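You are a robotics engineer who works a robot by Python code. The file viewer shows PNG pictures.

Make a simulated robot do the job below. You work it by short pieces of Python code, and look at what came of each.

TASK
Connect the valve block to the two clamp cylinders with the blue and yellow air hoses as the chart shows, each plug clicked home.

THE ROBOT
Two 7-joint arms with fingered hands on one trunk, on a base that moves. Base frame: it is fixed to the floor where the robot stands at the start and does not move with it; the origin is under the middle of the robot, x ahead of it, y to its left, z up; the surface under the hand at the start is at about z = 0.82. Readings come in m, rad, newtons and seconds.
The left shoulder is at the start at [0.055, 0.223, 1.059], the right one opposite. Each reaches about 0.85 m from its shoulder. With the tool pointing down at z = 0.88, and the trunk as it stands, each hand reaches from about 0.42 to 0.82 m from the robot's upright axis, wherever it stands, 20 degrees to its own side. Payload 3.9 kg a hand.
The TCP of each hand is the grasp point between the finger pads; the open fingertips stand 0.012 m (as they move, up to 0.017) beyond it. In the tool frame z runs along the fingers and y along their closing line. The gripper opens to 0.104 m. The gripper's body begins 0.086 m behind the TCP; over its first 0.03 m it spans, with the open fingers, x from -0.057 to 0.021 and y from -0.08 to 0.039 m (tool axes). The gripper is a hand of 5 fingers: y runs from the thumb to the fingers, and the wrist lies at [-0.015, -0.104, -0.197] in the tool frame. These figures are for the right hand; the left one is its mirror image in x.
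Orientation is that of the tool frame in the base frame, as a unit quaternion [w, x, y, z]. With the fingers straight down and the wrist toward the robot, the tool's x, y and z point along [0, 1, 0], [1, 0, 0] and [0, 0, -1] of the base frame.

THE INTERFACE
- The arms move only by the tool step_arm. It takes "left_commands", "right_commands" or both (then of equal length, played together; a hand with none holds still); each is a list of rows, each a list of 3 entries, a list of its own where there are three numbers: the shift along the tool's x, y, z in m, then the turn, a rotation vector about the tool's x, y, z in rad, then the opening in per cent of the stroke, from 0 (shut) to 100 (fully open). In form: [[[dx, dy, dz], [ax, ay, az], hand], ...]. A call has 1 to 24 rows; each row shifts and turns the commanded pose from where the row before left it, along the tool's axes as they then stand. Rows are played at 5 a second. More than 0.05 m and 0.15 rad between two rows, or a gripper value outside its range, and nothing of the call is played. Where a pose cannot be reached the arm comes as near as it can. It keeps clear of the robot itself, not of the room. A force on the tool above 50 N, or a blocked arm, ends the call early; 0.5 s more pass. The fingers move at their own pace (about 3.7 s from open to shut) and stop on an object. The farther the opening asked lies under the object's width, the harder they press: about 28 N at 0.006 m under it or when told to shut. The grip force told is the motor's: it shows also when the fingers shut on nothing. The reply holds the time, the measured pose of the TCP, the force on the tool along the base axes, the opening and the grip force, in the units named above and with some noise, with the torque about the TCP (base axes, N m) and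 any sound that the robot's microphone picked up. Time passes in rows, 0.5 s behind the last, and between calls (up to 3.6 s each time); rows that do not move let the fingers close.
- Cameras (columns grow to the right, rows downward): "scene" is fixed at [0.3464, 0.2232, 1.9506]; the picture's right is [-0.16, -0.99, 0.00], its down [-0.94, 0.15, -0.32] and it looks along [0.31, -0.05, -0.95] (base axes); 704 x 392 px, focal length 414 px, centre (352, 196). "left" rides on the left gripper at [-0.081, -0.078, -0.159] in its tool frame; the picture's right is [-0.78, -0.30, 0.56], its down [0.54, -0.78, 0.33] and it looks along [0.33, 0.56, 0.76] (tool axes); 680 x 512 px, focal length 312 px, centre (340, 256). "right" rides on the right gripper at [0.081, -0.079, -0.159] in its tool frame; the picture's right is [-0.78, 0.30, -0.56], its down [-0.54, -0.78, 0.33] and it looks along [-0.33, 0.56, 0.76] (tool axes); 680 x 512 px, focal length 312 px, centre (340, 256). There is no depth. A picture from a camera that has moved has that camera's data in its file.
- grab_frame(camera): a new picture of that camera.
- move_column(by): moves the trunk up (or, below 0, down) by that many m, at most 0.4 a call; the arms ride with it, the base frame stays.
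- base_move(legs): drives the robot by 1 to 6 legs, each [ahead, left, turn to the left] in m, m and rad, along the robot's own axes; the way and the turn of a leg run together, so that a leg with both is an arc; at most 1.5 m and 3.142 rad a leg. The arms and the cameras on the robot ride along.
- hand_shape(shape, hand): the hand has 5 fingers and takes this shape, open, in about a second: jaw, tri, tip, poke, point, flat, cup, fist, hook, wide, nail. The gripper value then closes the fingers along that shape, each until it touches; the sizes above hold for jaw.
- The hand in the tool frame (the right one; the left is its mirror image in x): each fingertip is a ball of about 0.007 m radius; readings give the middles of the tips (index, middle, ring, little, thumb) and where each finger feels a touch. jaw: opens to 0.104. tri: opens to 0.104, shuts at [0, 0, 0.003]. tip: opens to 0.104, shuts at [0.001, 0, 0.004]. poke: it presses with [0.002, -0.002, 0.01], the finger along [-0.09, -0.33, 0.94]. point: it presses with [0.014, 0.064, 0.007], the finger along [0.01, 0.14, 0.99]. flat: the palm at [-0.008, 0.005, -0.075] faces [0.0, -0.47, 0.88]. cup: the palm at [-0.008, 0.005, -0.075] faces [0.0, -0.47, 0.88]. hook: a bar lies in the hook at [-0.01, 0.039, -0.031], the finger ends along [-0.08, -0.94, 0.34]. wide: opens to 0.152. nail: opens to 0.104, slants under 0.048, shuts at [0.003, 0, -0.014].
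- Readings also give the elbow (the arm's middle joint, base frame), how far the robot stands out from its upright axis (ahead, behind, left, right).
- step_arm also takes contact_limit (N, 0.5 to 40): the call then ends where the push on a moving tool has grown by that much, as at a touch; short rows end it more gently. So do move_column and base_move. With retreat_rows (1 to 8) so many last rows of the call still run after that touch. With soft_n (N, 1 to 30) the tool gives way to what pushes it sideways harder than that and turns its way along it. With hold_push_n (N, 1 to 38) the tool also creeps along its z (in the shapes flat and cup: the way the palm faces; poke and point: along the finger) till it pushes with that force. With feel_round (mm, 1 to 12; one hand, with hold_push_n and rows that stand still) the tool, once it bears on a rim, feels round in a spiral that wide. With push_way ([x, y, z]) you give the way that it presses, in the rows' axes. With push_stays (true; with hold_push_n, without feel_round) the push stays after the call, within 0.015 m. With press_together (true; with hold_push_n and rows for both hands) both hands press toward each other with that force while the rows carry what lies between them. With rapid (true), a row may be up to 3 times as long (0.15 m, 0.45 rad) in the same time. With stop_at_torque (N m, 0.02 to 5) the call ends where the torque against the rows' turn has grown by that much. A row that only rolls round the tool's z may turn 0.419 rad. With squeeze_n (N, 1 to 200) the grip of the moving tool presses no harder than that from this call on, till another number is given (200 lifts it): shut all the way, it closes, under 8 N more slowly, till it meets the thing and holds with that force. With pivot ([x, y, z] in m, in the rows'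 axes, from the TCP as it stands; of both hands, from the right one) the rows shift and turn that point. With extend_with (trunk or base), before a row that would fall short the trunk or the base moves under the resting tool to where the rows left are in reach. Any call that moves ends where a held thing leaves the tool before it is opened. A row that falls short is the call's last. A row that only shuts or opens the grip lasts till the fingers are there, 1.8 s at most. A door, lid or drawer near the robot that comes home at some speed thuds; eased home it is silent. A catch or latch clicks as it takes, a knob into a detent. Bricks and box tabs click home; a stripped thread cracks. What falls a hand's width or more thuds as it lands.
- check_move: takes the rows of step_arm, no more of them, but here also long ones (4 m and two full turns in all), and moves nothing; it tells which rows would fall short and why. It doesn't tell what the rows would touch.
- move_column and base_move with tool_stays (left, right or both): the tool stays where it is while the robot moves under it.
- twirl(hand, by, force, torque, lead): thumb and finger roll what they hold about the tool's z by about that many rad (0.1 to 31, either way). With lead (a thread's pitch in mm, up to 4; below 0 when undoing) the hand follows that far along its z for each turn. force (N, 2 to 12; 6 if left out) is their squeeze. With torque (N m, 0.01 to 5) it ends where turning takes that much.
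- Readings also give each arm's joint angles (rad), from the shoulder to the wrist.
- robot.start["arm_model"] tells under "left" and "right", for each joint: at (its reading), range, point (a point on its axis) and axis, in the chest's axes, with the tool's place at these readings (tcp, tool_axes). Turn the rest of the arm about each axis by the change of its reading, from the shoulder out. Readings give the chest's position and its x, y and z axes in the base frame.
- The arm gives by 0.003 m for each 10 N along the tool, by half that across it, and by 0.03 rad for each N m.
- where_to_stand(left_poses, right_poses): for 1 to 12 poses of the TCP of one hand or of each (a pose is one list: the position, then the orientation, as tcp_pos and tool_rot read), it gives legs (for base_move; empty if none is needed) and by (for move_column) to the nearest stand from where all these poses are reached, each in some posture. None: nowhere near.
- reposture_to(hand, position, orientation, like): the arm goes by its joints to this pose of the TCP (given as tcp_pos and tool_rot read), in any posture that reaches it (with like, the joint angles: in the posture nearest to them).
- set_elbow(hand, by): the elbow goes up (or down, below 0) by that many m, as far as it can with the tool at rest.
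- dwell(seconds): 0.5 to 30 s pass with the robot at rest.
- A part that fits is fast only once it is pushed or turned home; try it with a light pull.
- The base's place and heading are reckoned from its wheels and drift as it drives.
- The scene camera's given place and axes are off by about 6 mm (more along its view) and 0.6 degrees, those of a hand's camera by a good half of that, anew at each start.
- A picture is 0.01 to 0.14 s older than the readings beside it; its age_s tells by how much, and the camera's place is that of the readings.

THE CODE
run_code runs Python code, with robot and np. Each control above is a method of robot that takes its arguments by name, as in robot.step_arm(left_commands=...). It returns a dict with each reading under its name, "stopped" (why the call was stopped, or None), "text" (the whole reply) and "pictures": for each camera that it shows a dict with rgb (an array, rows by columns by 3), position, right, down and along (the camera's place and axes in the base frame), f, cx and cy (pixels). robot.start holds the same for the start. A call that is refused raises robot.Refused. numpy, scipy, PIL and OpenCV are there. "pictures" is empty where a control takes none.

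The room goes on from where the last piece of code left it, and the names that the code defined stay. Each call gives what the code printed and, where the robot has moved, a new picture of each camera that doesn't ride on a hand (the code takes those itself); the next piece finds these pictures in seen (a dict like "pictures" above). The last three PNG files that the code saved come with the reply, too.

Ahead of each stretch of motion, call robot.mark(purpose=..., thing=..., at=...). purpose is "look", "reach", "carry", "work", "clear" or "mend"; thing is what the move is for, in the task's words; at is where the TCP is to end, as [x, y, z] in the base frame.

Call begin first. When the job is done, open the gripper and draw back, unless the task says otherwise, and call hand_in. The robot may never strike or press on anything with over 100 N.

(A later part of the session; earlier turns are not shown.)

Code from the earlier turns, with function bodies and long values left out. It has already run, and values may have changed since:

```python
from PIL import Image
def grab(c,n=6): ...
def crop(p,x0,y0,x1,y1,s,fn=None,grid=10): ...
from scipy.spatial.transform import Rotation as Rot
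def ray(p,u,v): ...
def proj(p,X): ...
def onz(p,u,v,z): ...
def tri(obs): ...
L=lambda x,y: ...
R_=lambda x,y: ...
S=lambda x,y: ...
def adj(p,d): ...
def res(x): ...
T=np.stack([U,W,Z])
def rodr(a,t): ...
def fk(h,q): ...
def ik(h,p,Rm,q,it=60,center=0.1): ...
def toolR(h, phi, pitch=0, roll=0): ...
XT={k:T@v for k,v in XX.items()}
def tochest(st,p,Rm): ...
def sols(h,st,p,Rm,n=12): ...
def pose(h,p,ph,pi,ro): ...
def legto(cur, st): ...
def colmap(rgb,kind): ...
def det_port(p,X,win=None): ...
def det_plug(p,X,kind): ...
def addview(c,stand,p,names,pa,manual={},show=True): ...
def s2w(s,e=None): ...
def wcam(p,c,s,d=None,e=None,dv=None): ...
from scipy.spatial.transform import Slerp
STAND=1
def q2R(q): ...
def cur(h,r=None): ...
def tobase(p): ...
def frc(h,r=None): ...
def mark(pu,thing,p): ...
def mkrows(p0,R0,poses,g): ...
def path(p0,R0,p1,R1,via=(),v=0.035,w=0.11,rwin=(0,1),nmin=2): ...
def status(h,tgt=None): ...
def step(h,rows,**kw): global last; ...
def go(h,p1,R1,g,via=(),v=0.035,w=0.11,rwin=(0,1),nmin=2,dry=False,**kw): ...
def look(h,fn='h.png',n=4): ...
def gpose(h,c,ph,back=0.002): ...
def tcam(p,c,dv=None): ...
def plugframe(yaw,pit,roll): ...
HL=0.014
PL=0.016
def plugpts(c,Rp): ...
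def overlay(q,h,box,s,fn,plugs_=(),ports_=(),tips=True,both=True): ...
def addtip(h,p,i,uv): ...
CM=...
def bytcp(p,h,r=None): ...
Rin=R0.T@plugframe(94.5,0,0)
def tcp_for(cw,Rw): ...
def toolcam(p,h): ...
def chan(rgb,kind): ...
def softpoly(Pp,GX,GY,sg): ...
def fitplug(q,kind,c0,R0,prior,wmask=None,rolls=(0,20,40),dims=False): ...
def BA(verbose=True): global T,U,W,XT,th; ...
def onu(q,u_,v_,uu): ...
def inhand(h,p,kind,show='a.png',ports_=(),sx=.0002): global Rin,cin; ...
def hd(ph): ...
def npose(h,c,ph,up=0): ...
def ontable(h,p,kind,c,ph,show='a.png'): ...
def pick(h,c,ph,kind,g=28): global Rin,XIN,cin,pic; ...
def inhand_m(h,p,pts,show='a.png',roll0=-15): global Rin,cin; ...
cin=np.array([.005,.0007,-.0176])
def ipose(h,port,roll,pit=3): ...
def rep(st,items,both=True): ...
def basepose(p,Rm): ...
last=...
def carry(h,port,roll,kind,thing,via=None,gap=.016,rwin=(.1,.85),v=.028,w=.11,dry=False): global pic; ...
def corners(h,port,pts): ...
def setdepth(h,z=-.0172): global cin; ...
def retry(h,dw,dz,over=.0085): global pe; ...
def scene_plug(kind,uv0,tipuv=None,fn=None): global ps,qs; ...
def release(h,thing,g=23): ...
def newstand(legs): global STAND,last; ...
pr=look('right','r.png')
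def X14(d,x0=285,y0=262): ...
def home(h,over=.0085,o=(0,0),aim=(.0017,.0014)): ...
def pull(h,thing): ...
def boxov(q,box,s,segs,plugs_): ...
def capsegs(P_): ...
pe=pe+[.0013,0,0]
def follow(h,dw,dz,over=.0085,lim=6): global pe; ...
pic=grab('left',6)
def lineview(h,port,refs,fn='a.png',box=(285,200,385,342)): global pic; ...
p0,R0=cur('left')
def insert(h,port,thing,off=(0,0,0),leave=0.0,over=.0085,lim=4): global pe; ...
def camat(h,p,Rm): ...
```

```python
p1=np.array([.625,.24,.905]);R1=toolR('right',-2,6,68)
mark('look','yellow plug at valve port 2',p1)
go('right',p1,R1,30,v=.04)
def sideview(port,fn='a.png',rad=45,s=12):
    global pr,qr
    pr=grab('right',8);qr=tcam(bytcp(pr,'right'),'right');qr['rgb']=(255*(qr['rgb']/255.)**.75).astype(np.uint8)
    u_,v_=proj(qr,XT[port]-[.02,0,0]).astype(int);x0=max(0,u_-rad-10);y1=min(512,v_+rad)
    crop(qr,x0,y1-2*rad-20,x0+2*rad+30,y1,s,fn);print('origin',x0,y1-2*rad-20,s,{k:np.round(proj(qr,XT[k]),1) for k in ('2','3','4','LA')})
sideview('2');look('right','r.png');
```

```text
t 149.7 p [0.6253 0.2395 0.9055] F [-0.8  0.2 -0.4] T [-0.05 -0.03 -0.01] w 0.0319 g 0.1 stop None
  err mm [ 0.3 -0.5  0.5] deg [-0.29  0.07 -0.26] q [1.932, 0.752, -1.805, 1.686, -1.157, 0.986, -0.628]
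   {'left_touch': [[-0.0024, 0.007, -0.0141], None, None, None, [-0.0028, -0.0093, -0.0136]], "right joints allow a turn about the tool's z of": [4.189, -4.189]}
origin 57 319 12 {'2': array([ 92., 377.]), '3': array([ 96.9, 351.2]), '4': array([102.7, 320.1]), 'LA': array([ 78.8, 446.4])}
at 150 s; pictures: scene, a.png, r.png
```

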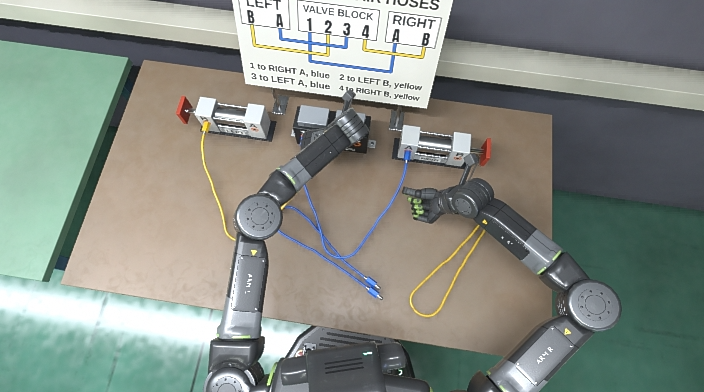

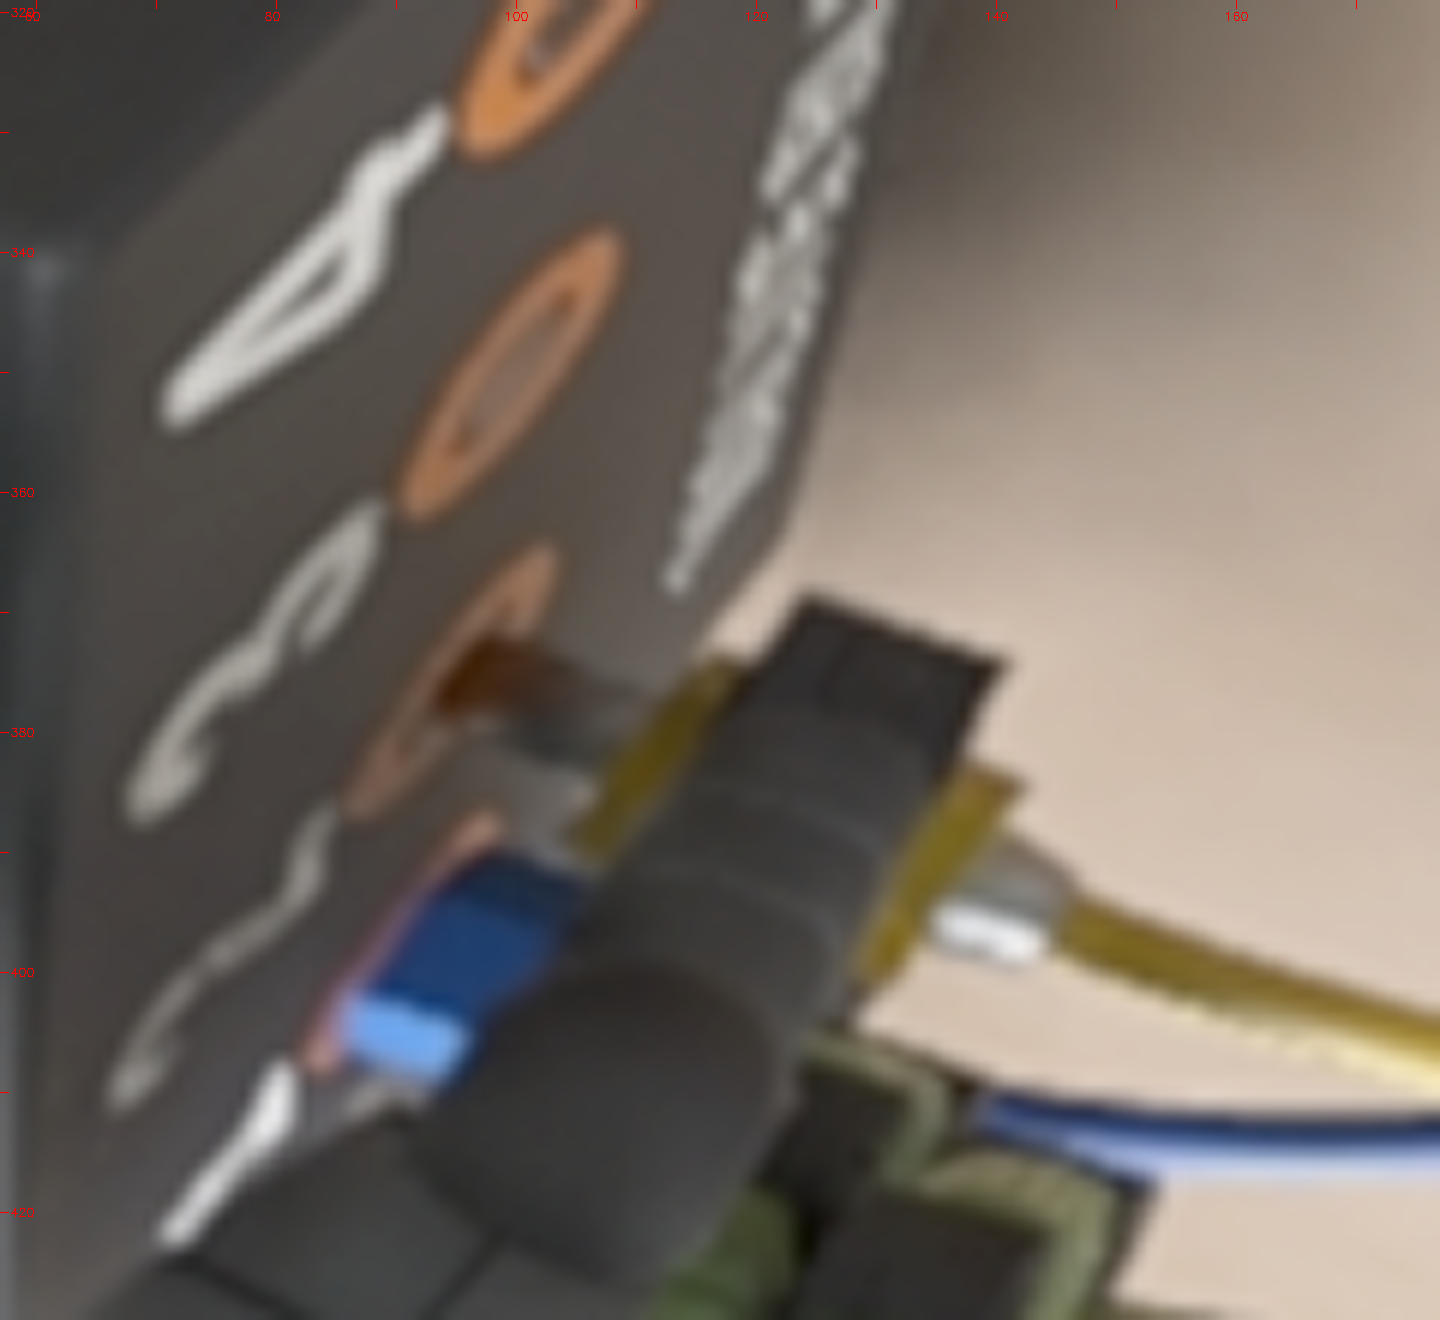

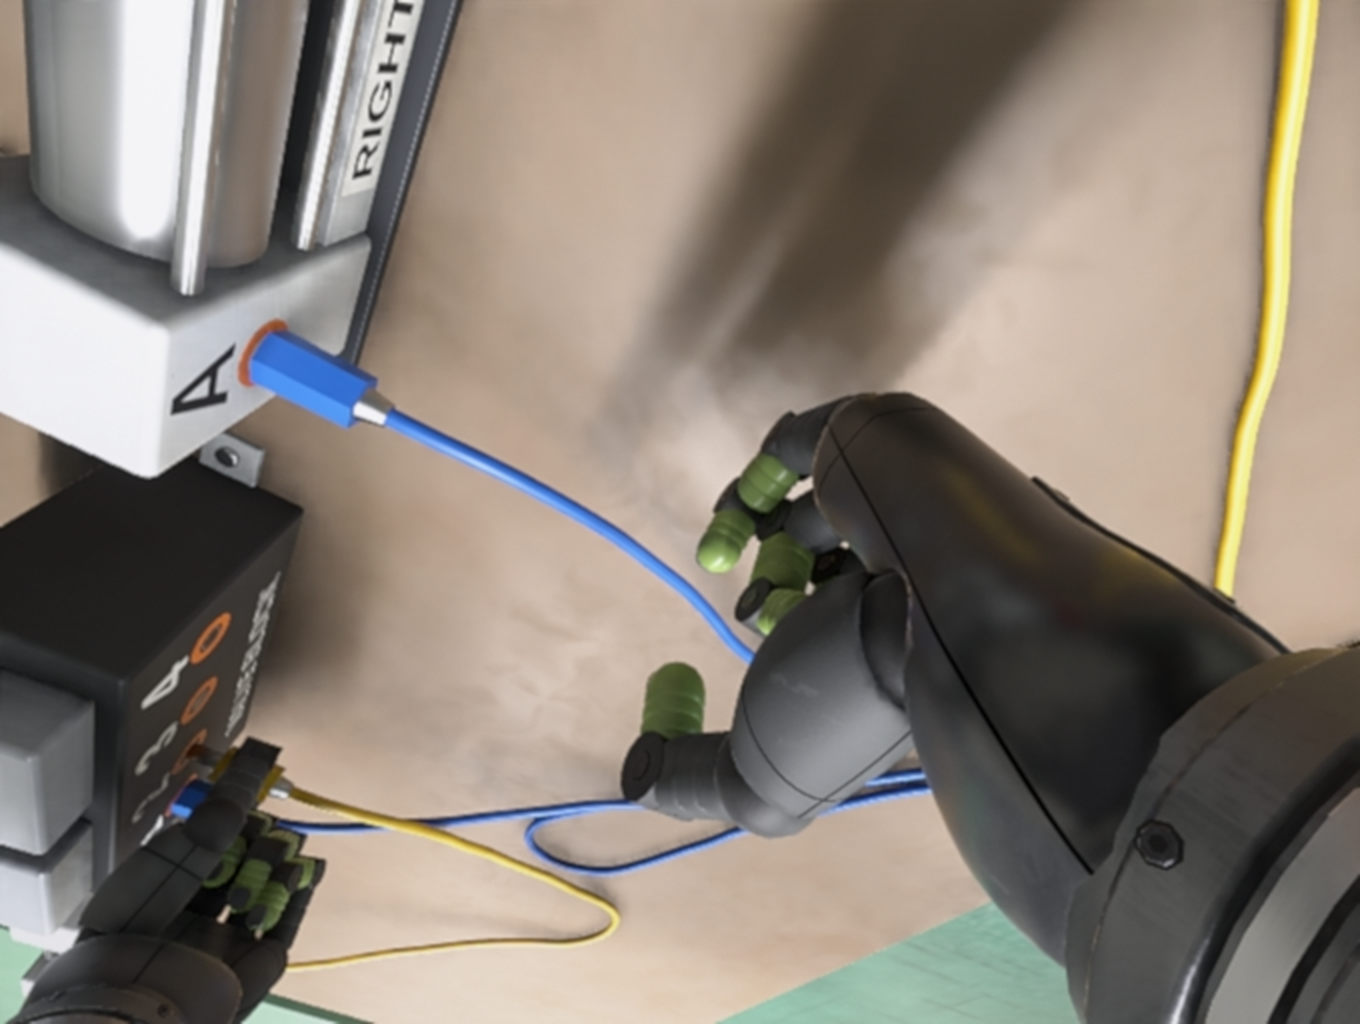

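```python
def shiftcam(q,d): q=dict(q);q['cx']=q['cx']+d[0];q['cy']=q['cy']+d[1];return q
XR=lambda x,y:np.array([57+x/12,319+y/12])
d3=XR(512,376)-proj(qr,XT['3']);d2=XR(449,681)-proj(qr,XT['2']);print(d3,d2)
qR=shiftcam(qr,(d2+d3)/2)
pic=grab('left',8);ql=tcam(bytcp(pic,'left'),'left');ql['rgb']=(255*(ql['rgb']/255.)**.7).astype(np.uint8)
def ov2(q,box,s,c_,Rp,extra=()):
    a=np.linspace(0,2*np.pi,30);circ=np.stack([0*a,np.cos(a),np.sin(a)],1)
    segs=[circ*rr+XT[k] for rr in (.004,.0117) for k in '23']+[(circ*.0038+[x,0,0])@Rp.T+c_ for x in (HL,HL+PL-.0015)]
    return boxov(q,box,s,segs,[(c_,Rp),*extra])
c_=XT['2']+[-.030,0,0];Rp=plugframe(0,0,13);ref=[(XT['1']-[.0142,0,0],plugframe(0,0,8))]
Image.fromarray(np.hstack([ov2(qR,(78,355,153,415),14,c_,Rp,ref),ov2(ql,(285,220,365,340),7,c_,Rp,ref)])).save('a.png')
crop(ql,285,262,395,342,14,'b.png');print(cur('left')[0])
```

```text
[ 2.7898 -0.9112] [ 2.3893 -1.2989]
[0.7343 0.4846 0.8633]
at 150 s; pictures: a.png, b.png
```

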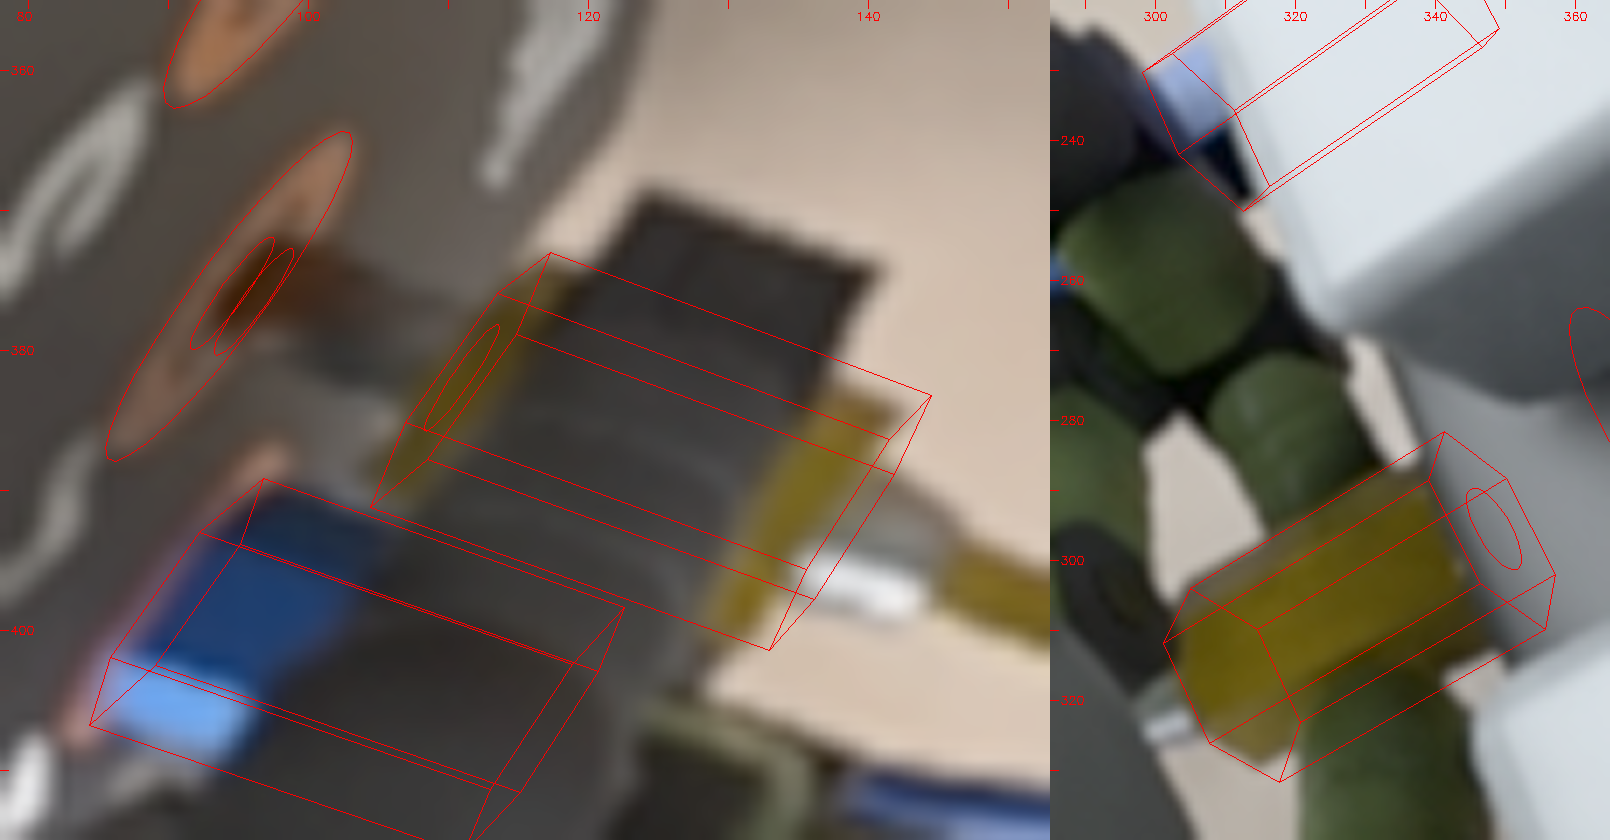

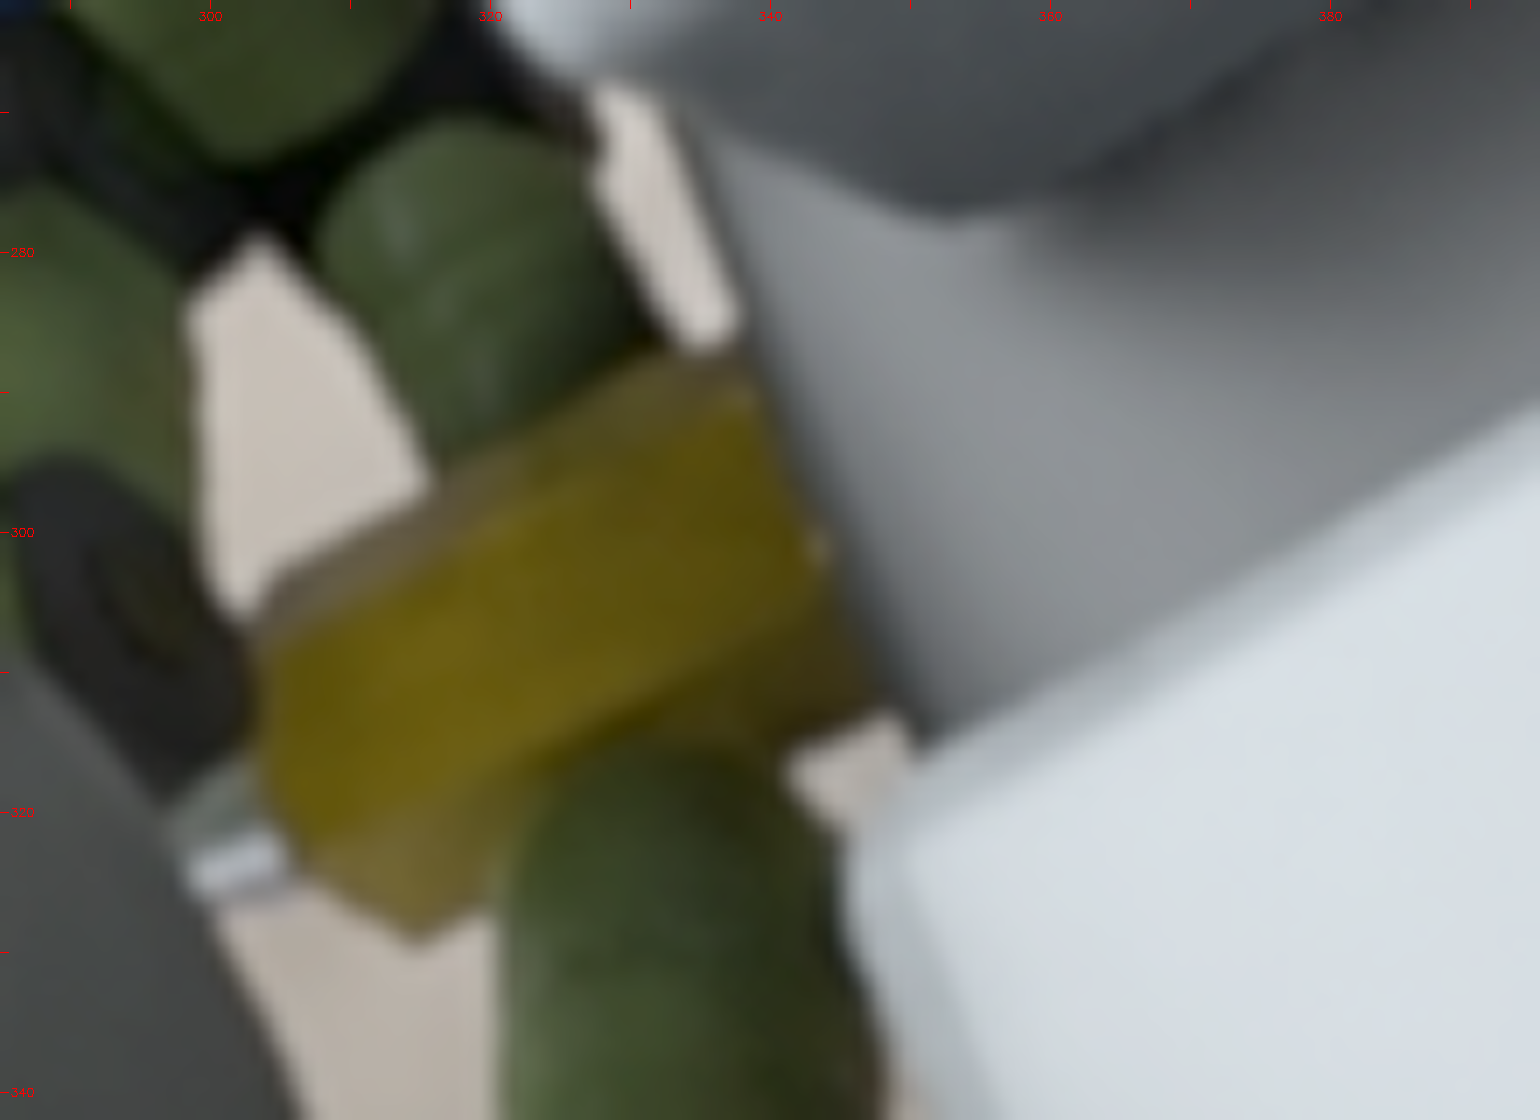

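```python
cin=np.array([-.0049,-.0004,-.0172])
def nudge(h,d,yaw=0,pit=0,pre=None,**kw):
    p0,R0=cur(h);c0=p0+R0@cin;poses=[]
    if pre is not None: poses.append((p0+pre,R0))
    for a in (.6,1):
        Rm=plugframe(yaw*a,pit*a,0)@R0;dd=np.array(d)*a
        if pre is not None: dd[0]=pre[0]+(d[0]-pre[0])*a*a
        poses.append((c0+dd-Rm@cin,Rm))
    step(h,mkrows(p0,R0,poses,0),**kw);status(h)
def twoview(port,depth,refs,dR,boxR):
    global pic,pr,ql,qR
    pr=grab('right',8);qR=dict(qr);qR['rgb']=(255*(pr['rgb']/255.)**.7).astype(np.uint8);qR=shiftcam(qR,dR)
    pic=grab('left',8);ql=tcam(bytcp(pic,'left'),'left');ql['rgb']=(255*(ql['rgb']/255.)**.7).astype(np.uint8)
    c_=XT[port]+[-.030+depth,0,0];Rp=plugframe(0,0,13);ref=[(XT[k]-[.0142,0,0],plugframe(0,0,r_)) for k,r_ in refs]
    Image.fromarray(ov2(qR,boxR,16,c_,Rp,[])).save('a.png');Image.fromarray(boxov(ql,(285,210,370,340),10,[],[(c_,Rp)]+ref)).save('b.png')
mark('mend','yellow air hose plug into valve port 2',pe)
nudge('left',[-.002,0,-.0002],yaw=4.5,pit=.5,pre=np.array([-.0045,0,0]))
twoview('2',-.001,[('1',8)],(d2+d3)/2,(78,340,153,415))
```

```text
t 151.2 p [0.7347 0.4833 0.8631] F [ 0.5 -0.2 -0.7] T [-0.02  0.   -0.04] w 0.0093 g 14.3 stop None
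   {'left_touch': [[-0.0031, 0.0072, -0.014], None, None, None, [-0.0029, -0.0092, -0.0142]], "left joints allow a turn about the tool's z of": [3.316, -0.175]}
at 152 s; pictures: scene, a.png, b.png
```

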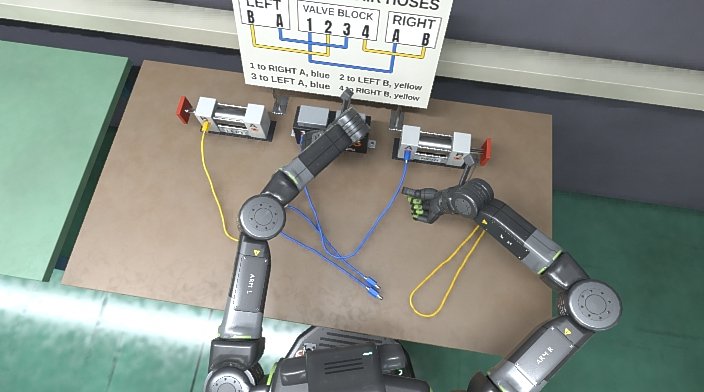

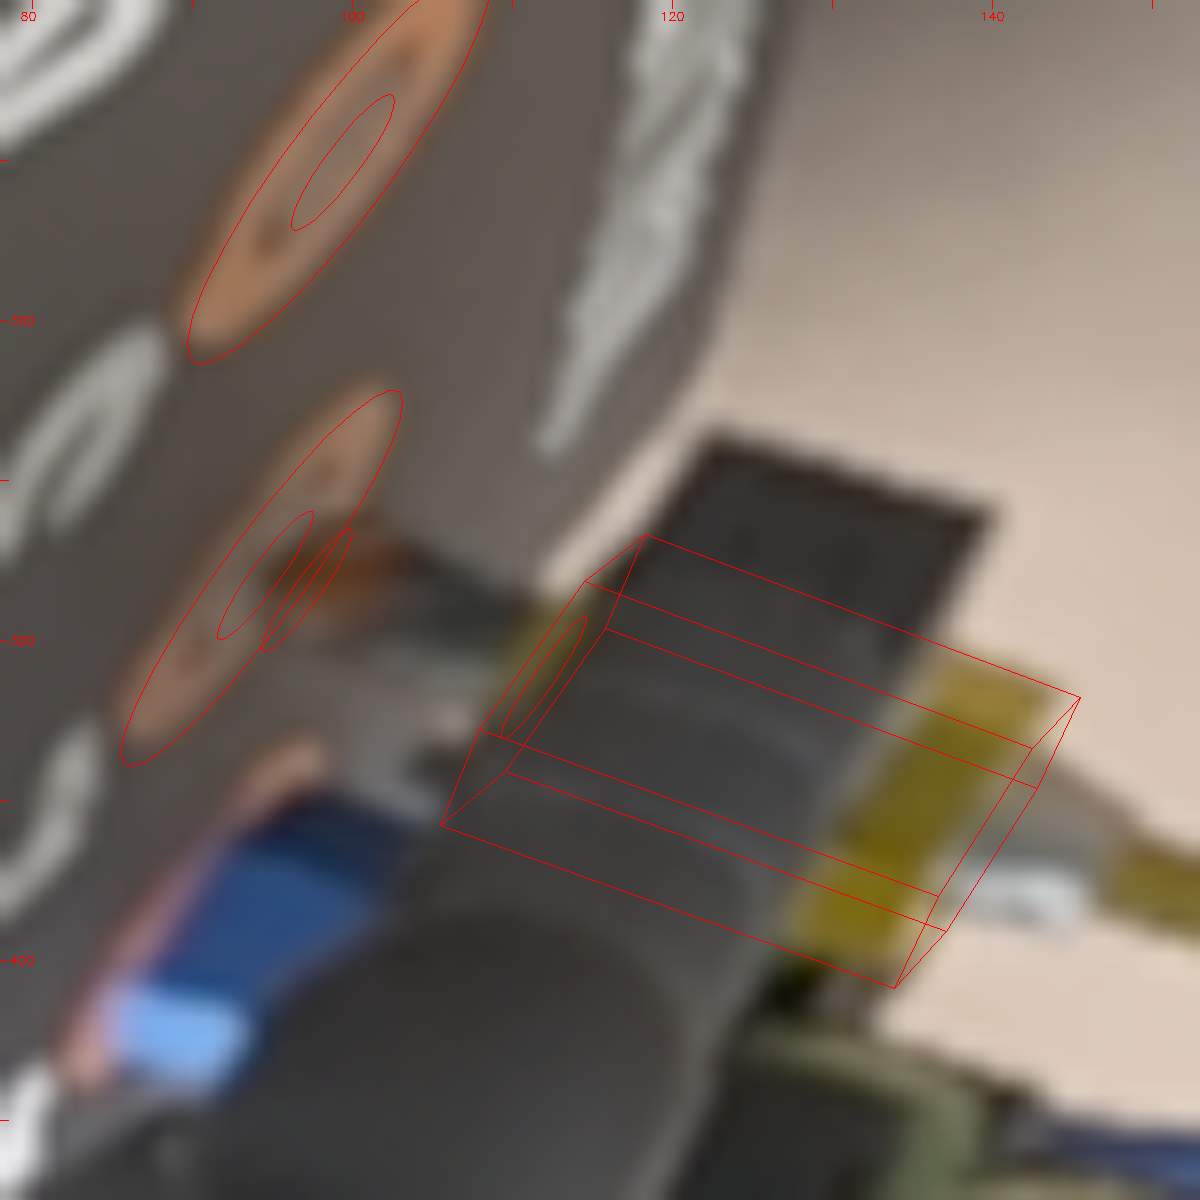

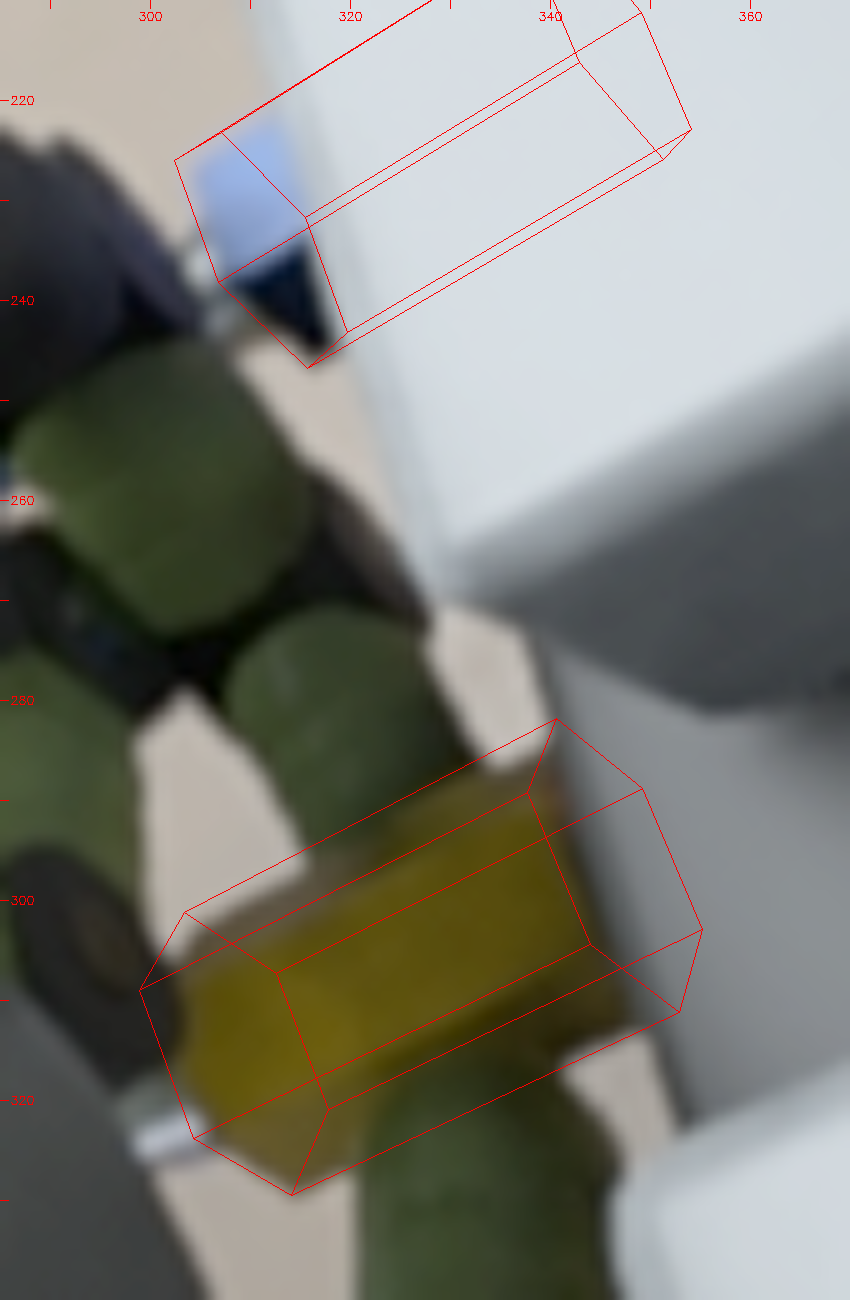

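```python
mark('work','yellow air hose plug into valve port 2',pe)
pe=np.array([0.7347+.0005+.0142,0,0])
if follow('left',.0003,0,lim=7): print(pull('left','yellow plug in valve port 2'))
twoview('2',min(.016,(cur('left')[0]-pe)[0]+.0142),[('1',8)],(d2+d3)/2+[-.5,-.7],(78,340,153,415))
```

```text
t 152.6 p [0.7399 0.4827 0.8642] F [-2.9 -0.1  0.5] T [ 0.01 -0.02 -0.02] w 0.0092 g 13.8 stop None
  err mm [-1.3 -0.8  1.1] deg [0. 0. 0.] q [1.85, 0.073, -1.92, 0.672, 1.447, -1.775, 2.192]
   {'left_touch': [[-0.0032, 0.0077, -0.0138], None, None, None, [-0.0027, -0.0088, -0.0138]], "left joints allow a turn about the tool's z of": [3.316, -0.175]}
depth 0.0046708298798023955
t 155.0 p [0.7543 0.4839 0.8641] F [-15.9   3.8  -2.4] T [-0.06 -0.28  0.07] w 0.0076 g 24.4 stop None
  err mm [4.9 0.3 1. ] deg [-0.03  0.13  0.46] q [1.803, -0.051, -1.925, 0.386, 1.424, -1.756, 2.042]
   {'left_touch': [[-0.0033, 0.0081, -0.0133], None, None, None, [-0.0009, -0.0083, -0.0159]], "left joints allow a turn about the tool's z of": [3.142, 0.0], 'heard': 'snap'}
t 156.2 p [0.7501 0.482  0.8644] F [10.1  0.1 -1.7] T [ 0.04  0.17 -0.12] w 0.0077 g 23.8 stop None
  err mm [ 0.7 -1.6  1.3] deg [ 0.06 -0.25 -0.69] q [1.827, 0.047, -1.855, 0.595, 1.374, -1.789, 2.145]
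   {'left_touch': [[-0.0045, 0.0062, -0.0148], None, None, None, [-0.0048, -0.0089, -0.0148]], "left joints allow a turn about the tool's z of": [3.142, 0.0]}
True
at 156 s; pictures: scene, a.png, b.png
```

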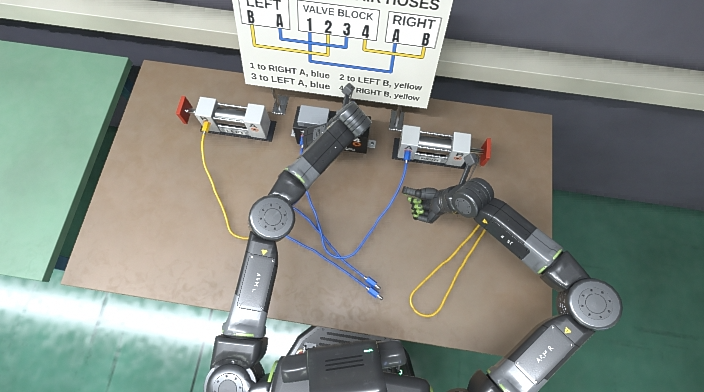

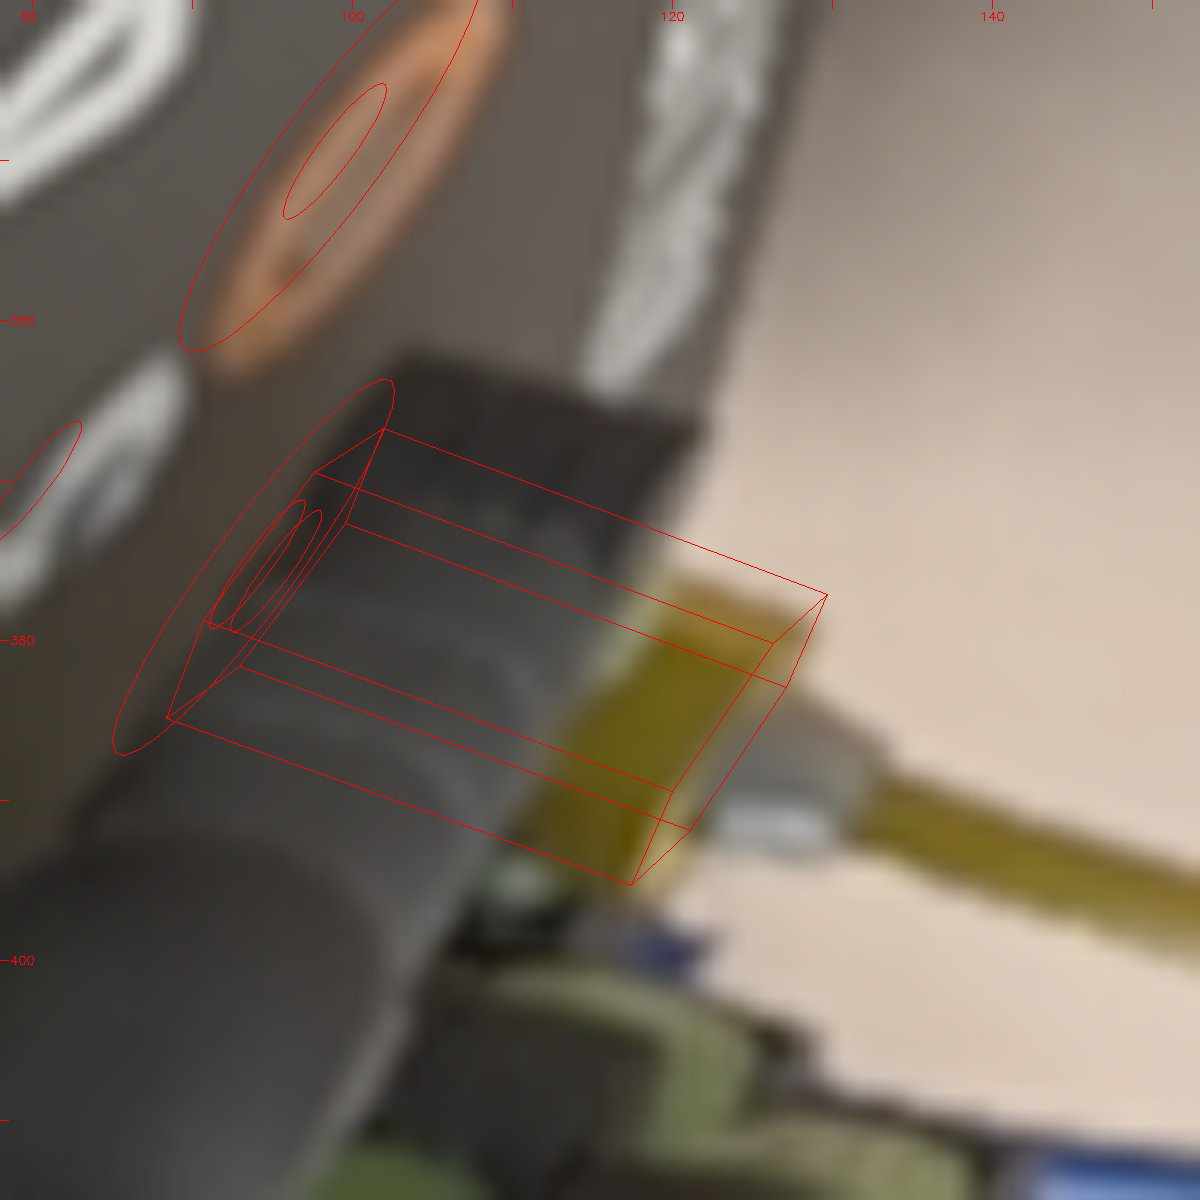

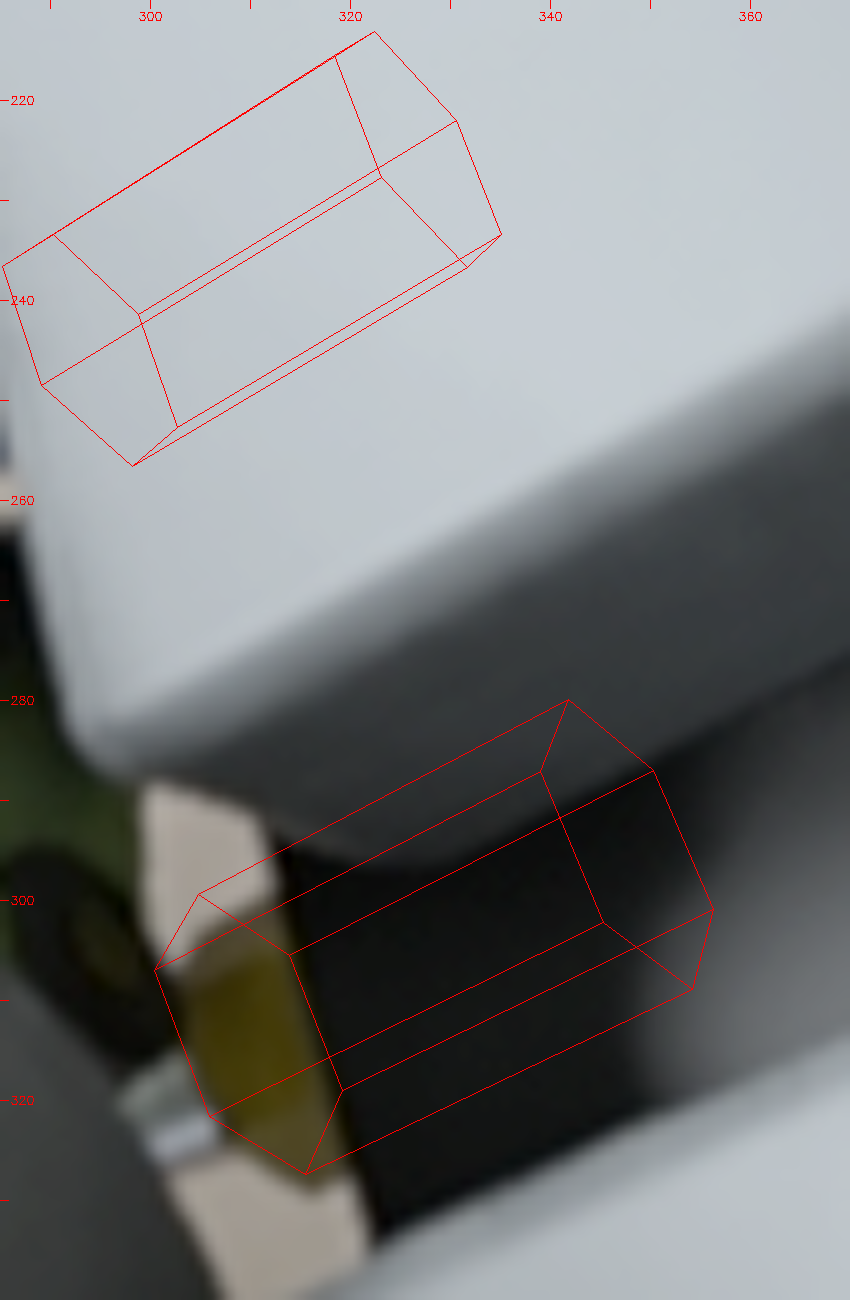

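```python
status('left'); status('right')
```

```text
t 156.2 p [0.7501 0.482  0.8644] F [10.1  0.1 -1.7] T [ 0.04  0.17 -0.12] w 0.0077 g 23.8 stop None
   {'left_touch': [[-0.0045, 0.0062, -0.0148], None, None, None, [-0.0048, -0.0089, -0.0148]], "left joints allow a turn about the tool's z of": [3.142, 0.0]}
t 156.2 p [0.6263 0.2401 0.9061] F [ 0.5 -0.2  0.1] T [-0.    0.01 -0.01] w 0.0319 g 0.0 stop None
   {'left_touch': [[-0.0045, 0.0062, -0.0148], None, None, None, [-0.0048, -0.0089, -0.0148]], "left joints allow a turn about the tool's z of": [3.142, 0.0]}
at 156 s; pictures: none, as the robot has not moved
```

```python
ps=grab('scene',4);qs=tcam(ps,'scene');crop(ps,150,90,600,392,3,'a.png')
```

```text
at 156 s; pictures: a.png
```

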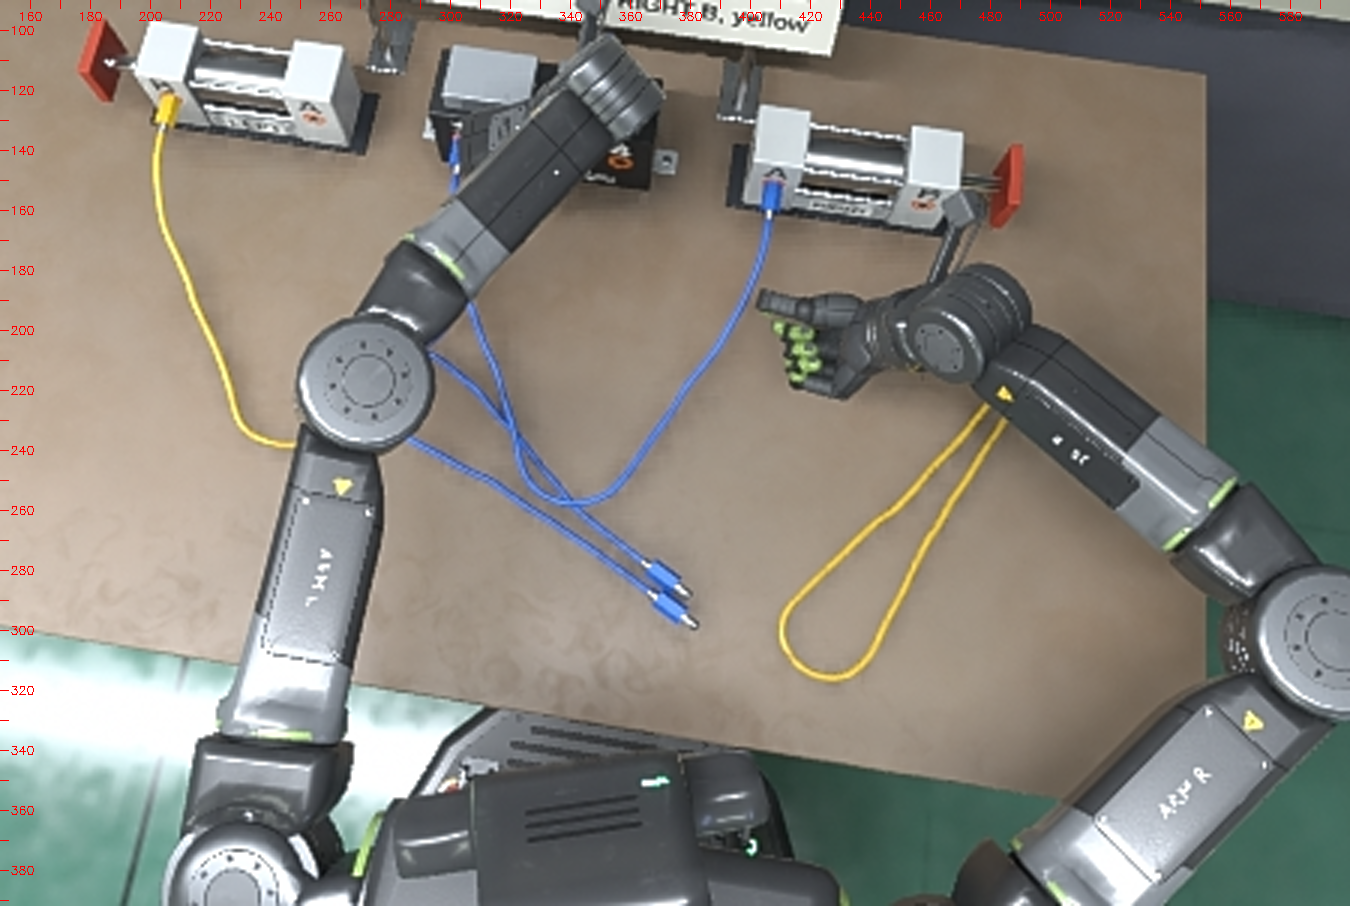

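```python
h='left'
c3,uv3=scene_plug('b',(371.5,282));c4,uv4=scene_plug('b',(374,293));print(c3,uv3,c4,uv4)
crop(ps,320,245,400,310,14,'a.png')
p0,R0=cur(h)
R1=toolR(h,-118,3,0);p1=np.array([.445,.317,.868])
poses=path(p0,R0,p1,R1,[p0-R0[:,2]*.055+[-.008,0,0],[.68,.46,.945],[.50,.35,.93]],.035,.12,(.15,1))
g=[23,23,28]+[66]*(len(poses)-3)
rows=mkrows(p0,R0,poses,g);print(len(rows),robot.check_move(left_commands=rows)['text'])
for p_,R_ in poses: print(np.round(p_,3))
```

```text
[0.3905 0.2949 0.83  ] [368.9995 285.5218] [0.3865 0.2861 0.83  ] [372.0933 287.5659]
22 every row is in reach
left fingertips at the last pose, as now bent (base frame): [[0.513, 0.146, 0.882], [0.514, 0.166, 0.927], [0.526, 0.179, 0.933], [0.534, 0.189, 0.937], [0.496, 0.164, 0.885]]
[0.747 0.483 0.877]
[0.736 0.481 0.902]
[0.713 0.472 0.923]
[0.691 0.461 0.93 ]
[0.673 0.452 0.933]
[0.656 0.443 0.934]
[0.642 0.434 0.935]
[0.628 0.426 0.935]
[0.614 0.418 0.935]
[0.601 0.411 0.934]
[0.589 0.403 0.933]
[0.576 0.396 0.932]
[0.564 0.388 0.93 ]
[0.551 0.381 0.927]
[0.538 0.373 0.924]
[0.526 0.366 0.92 ]
[0.512 0.358 0.915]
[0.498 0.349 0.908]
[0.484 0.34  0.9  ]
[0.468 0.331 0.889]
[0.453 0.322 0.877]
[0.445 0.317 0.868]
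at 156 s; pictures: scene, a.png
```

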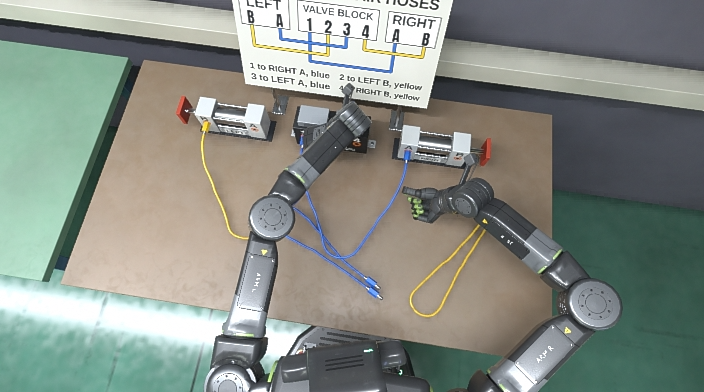

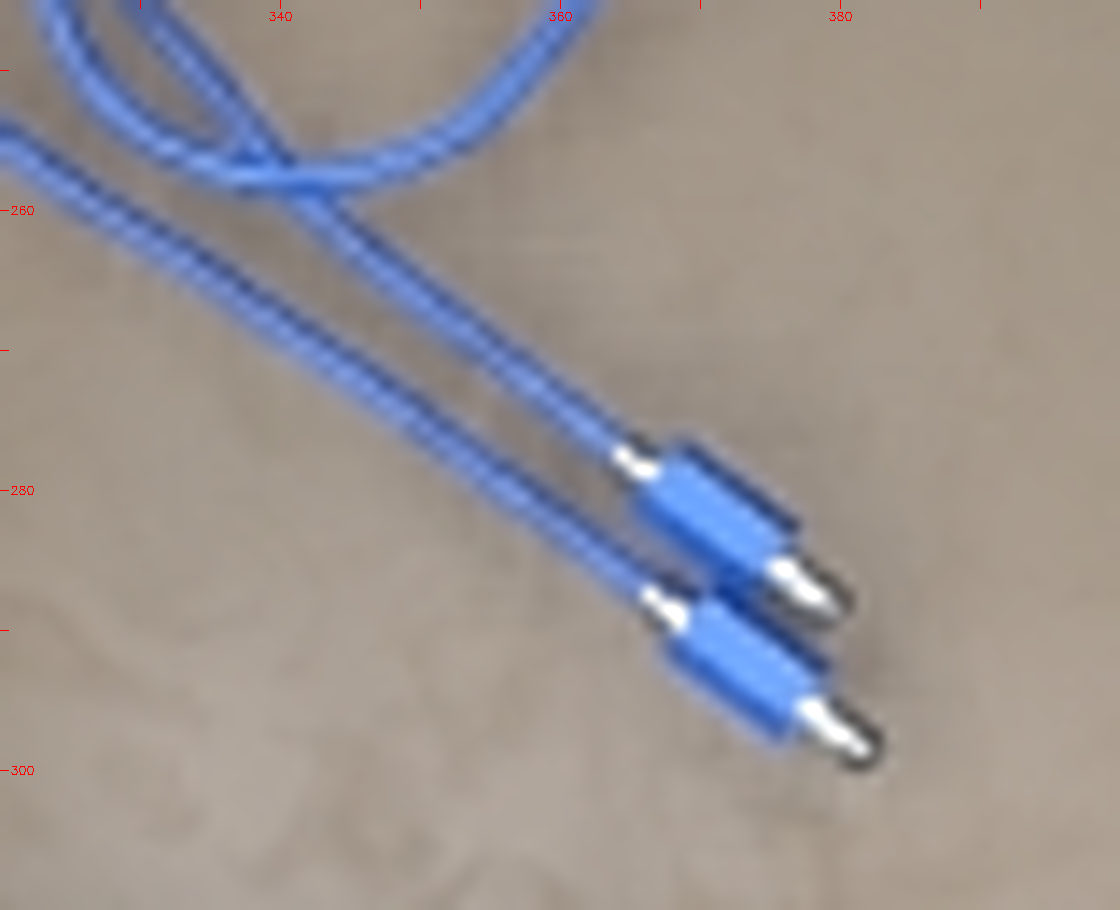

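```python
gp=onz(qs,353,275.6,.8245);print('gap',gp,onz(qs,356.5,271.2,.8245),onz(qs,351,277.5,.8245))
release(h,'yellow hose plug in port 2',23)
p0,R0=cur(h)
R1=toolR(h,-118,3,0);p1=gp+R1[:,1]*.041;p1[2]=.865
poses=path(p0,R0,p1,R1,[p0-R0[:,2]*.055+[-.008,0,0],[.68,.46,.945],[.49,.35,.93]],.035,.12,(.15,1))
g=[23,23,28]+[66]*(len(poses)-3)
mark('reach','second blue hose, to part its two plugs',p1)
step(h,mkrows(p0,R0,poses,g));status(h,(p1,R1));print(last['left_fingertips'])
pic=look(h);ps=grab('scene',4);qs=tcam(ps,'scene');crop(ps,170,90,440,330,5,'a.png')
```

```text
gap [0.4104 0.3409 0.8245] [0.4235 0.3333 0.8245] [0.4046 0.3454 0.8245]
t 157.0 p [0.7485 0.4829 0.8635] F [-0.5 -3.5  1.3] T [0.12 0.01 0.01] w 0.0163 g 0.1 stop None
   {'left_touch': [[-0.004, 0.0475, -0.0277], None, None, None, None], "left joints allow a turn about the tool's z of": [3.142, 0.0]}
t 162.6 p [0.4478 0.3214 0.8656] F [ 0.3 -0.9 -0.2] T [-0.02 -0.02 -0.01] w 0.0689 g 0.1 stop None
  err mm [ 1.1 -0.2  0.6] deg [-0.23  0.21  0.22] q [2.023, 0.543, -1.845, 2.384, 0.993, -1.154, 1.552]
   {"left joints allow a turn about the tool's z of": [4.189, -2.269]}
[[0.0006, 0.0408, 0.0015], [0.008, -0.0045, -0.0466], [0.0244, -0.0069, -0.0549], [0.037, -0.0075, -0.0626], [-0.0003, -0.0418, 0.0002]]
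at 163 s; pictures: scene, h.png, a.png
```

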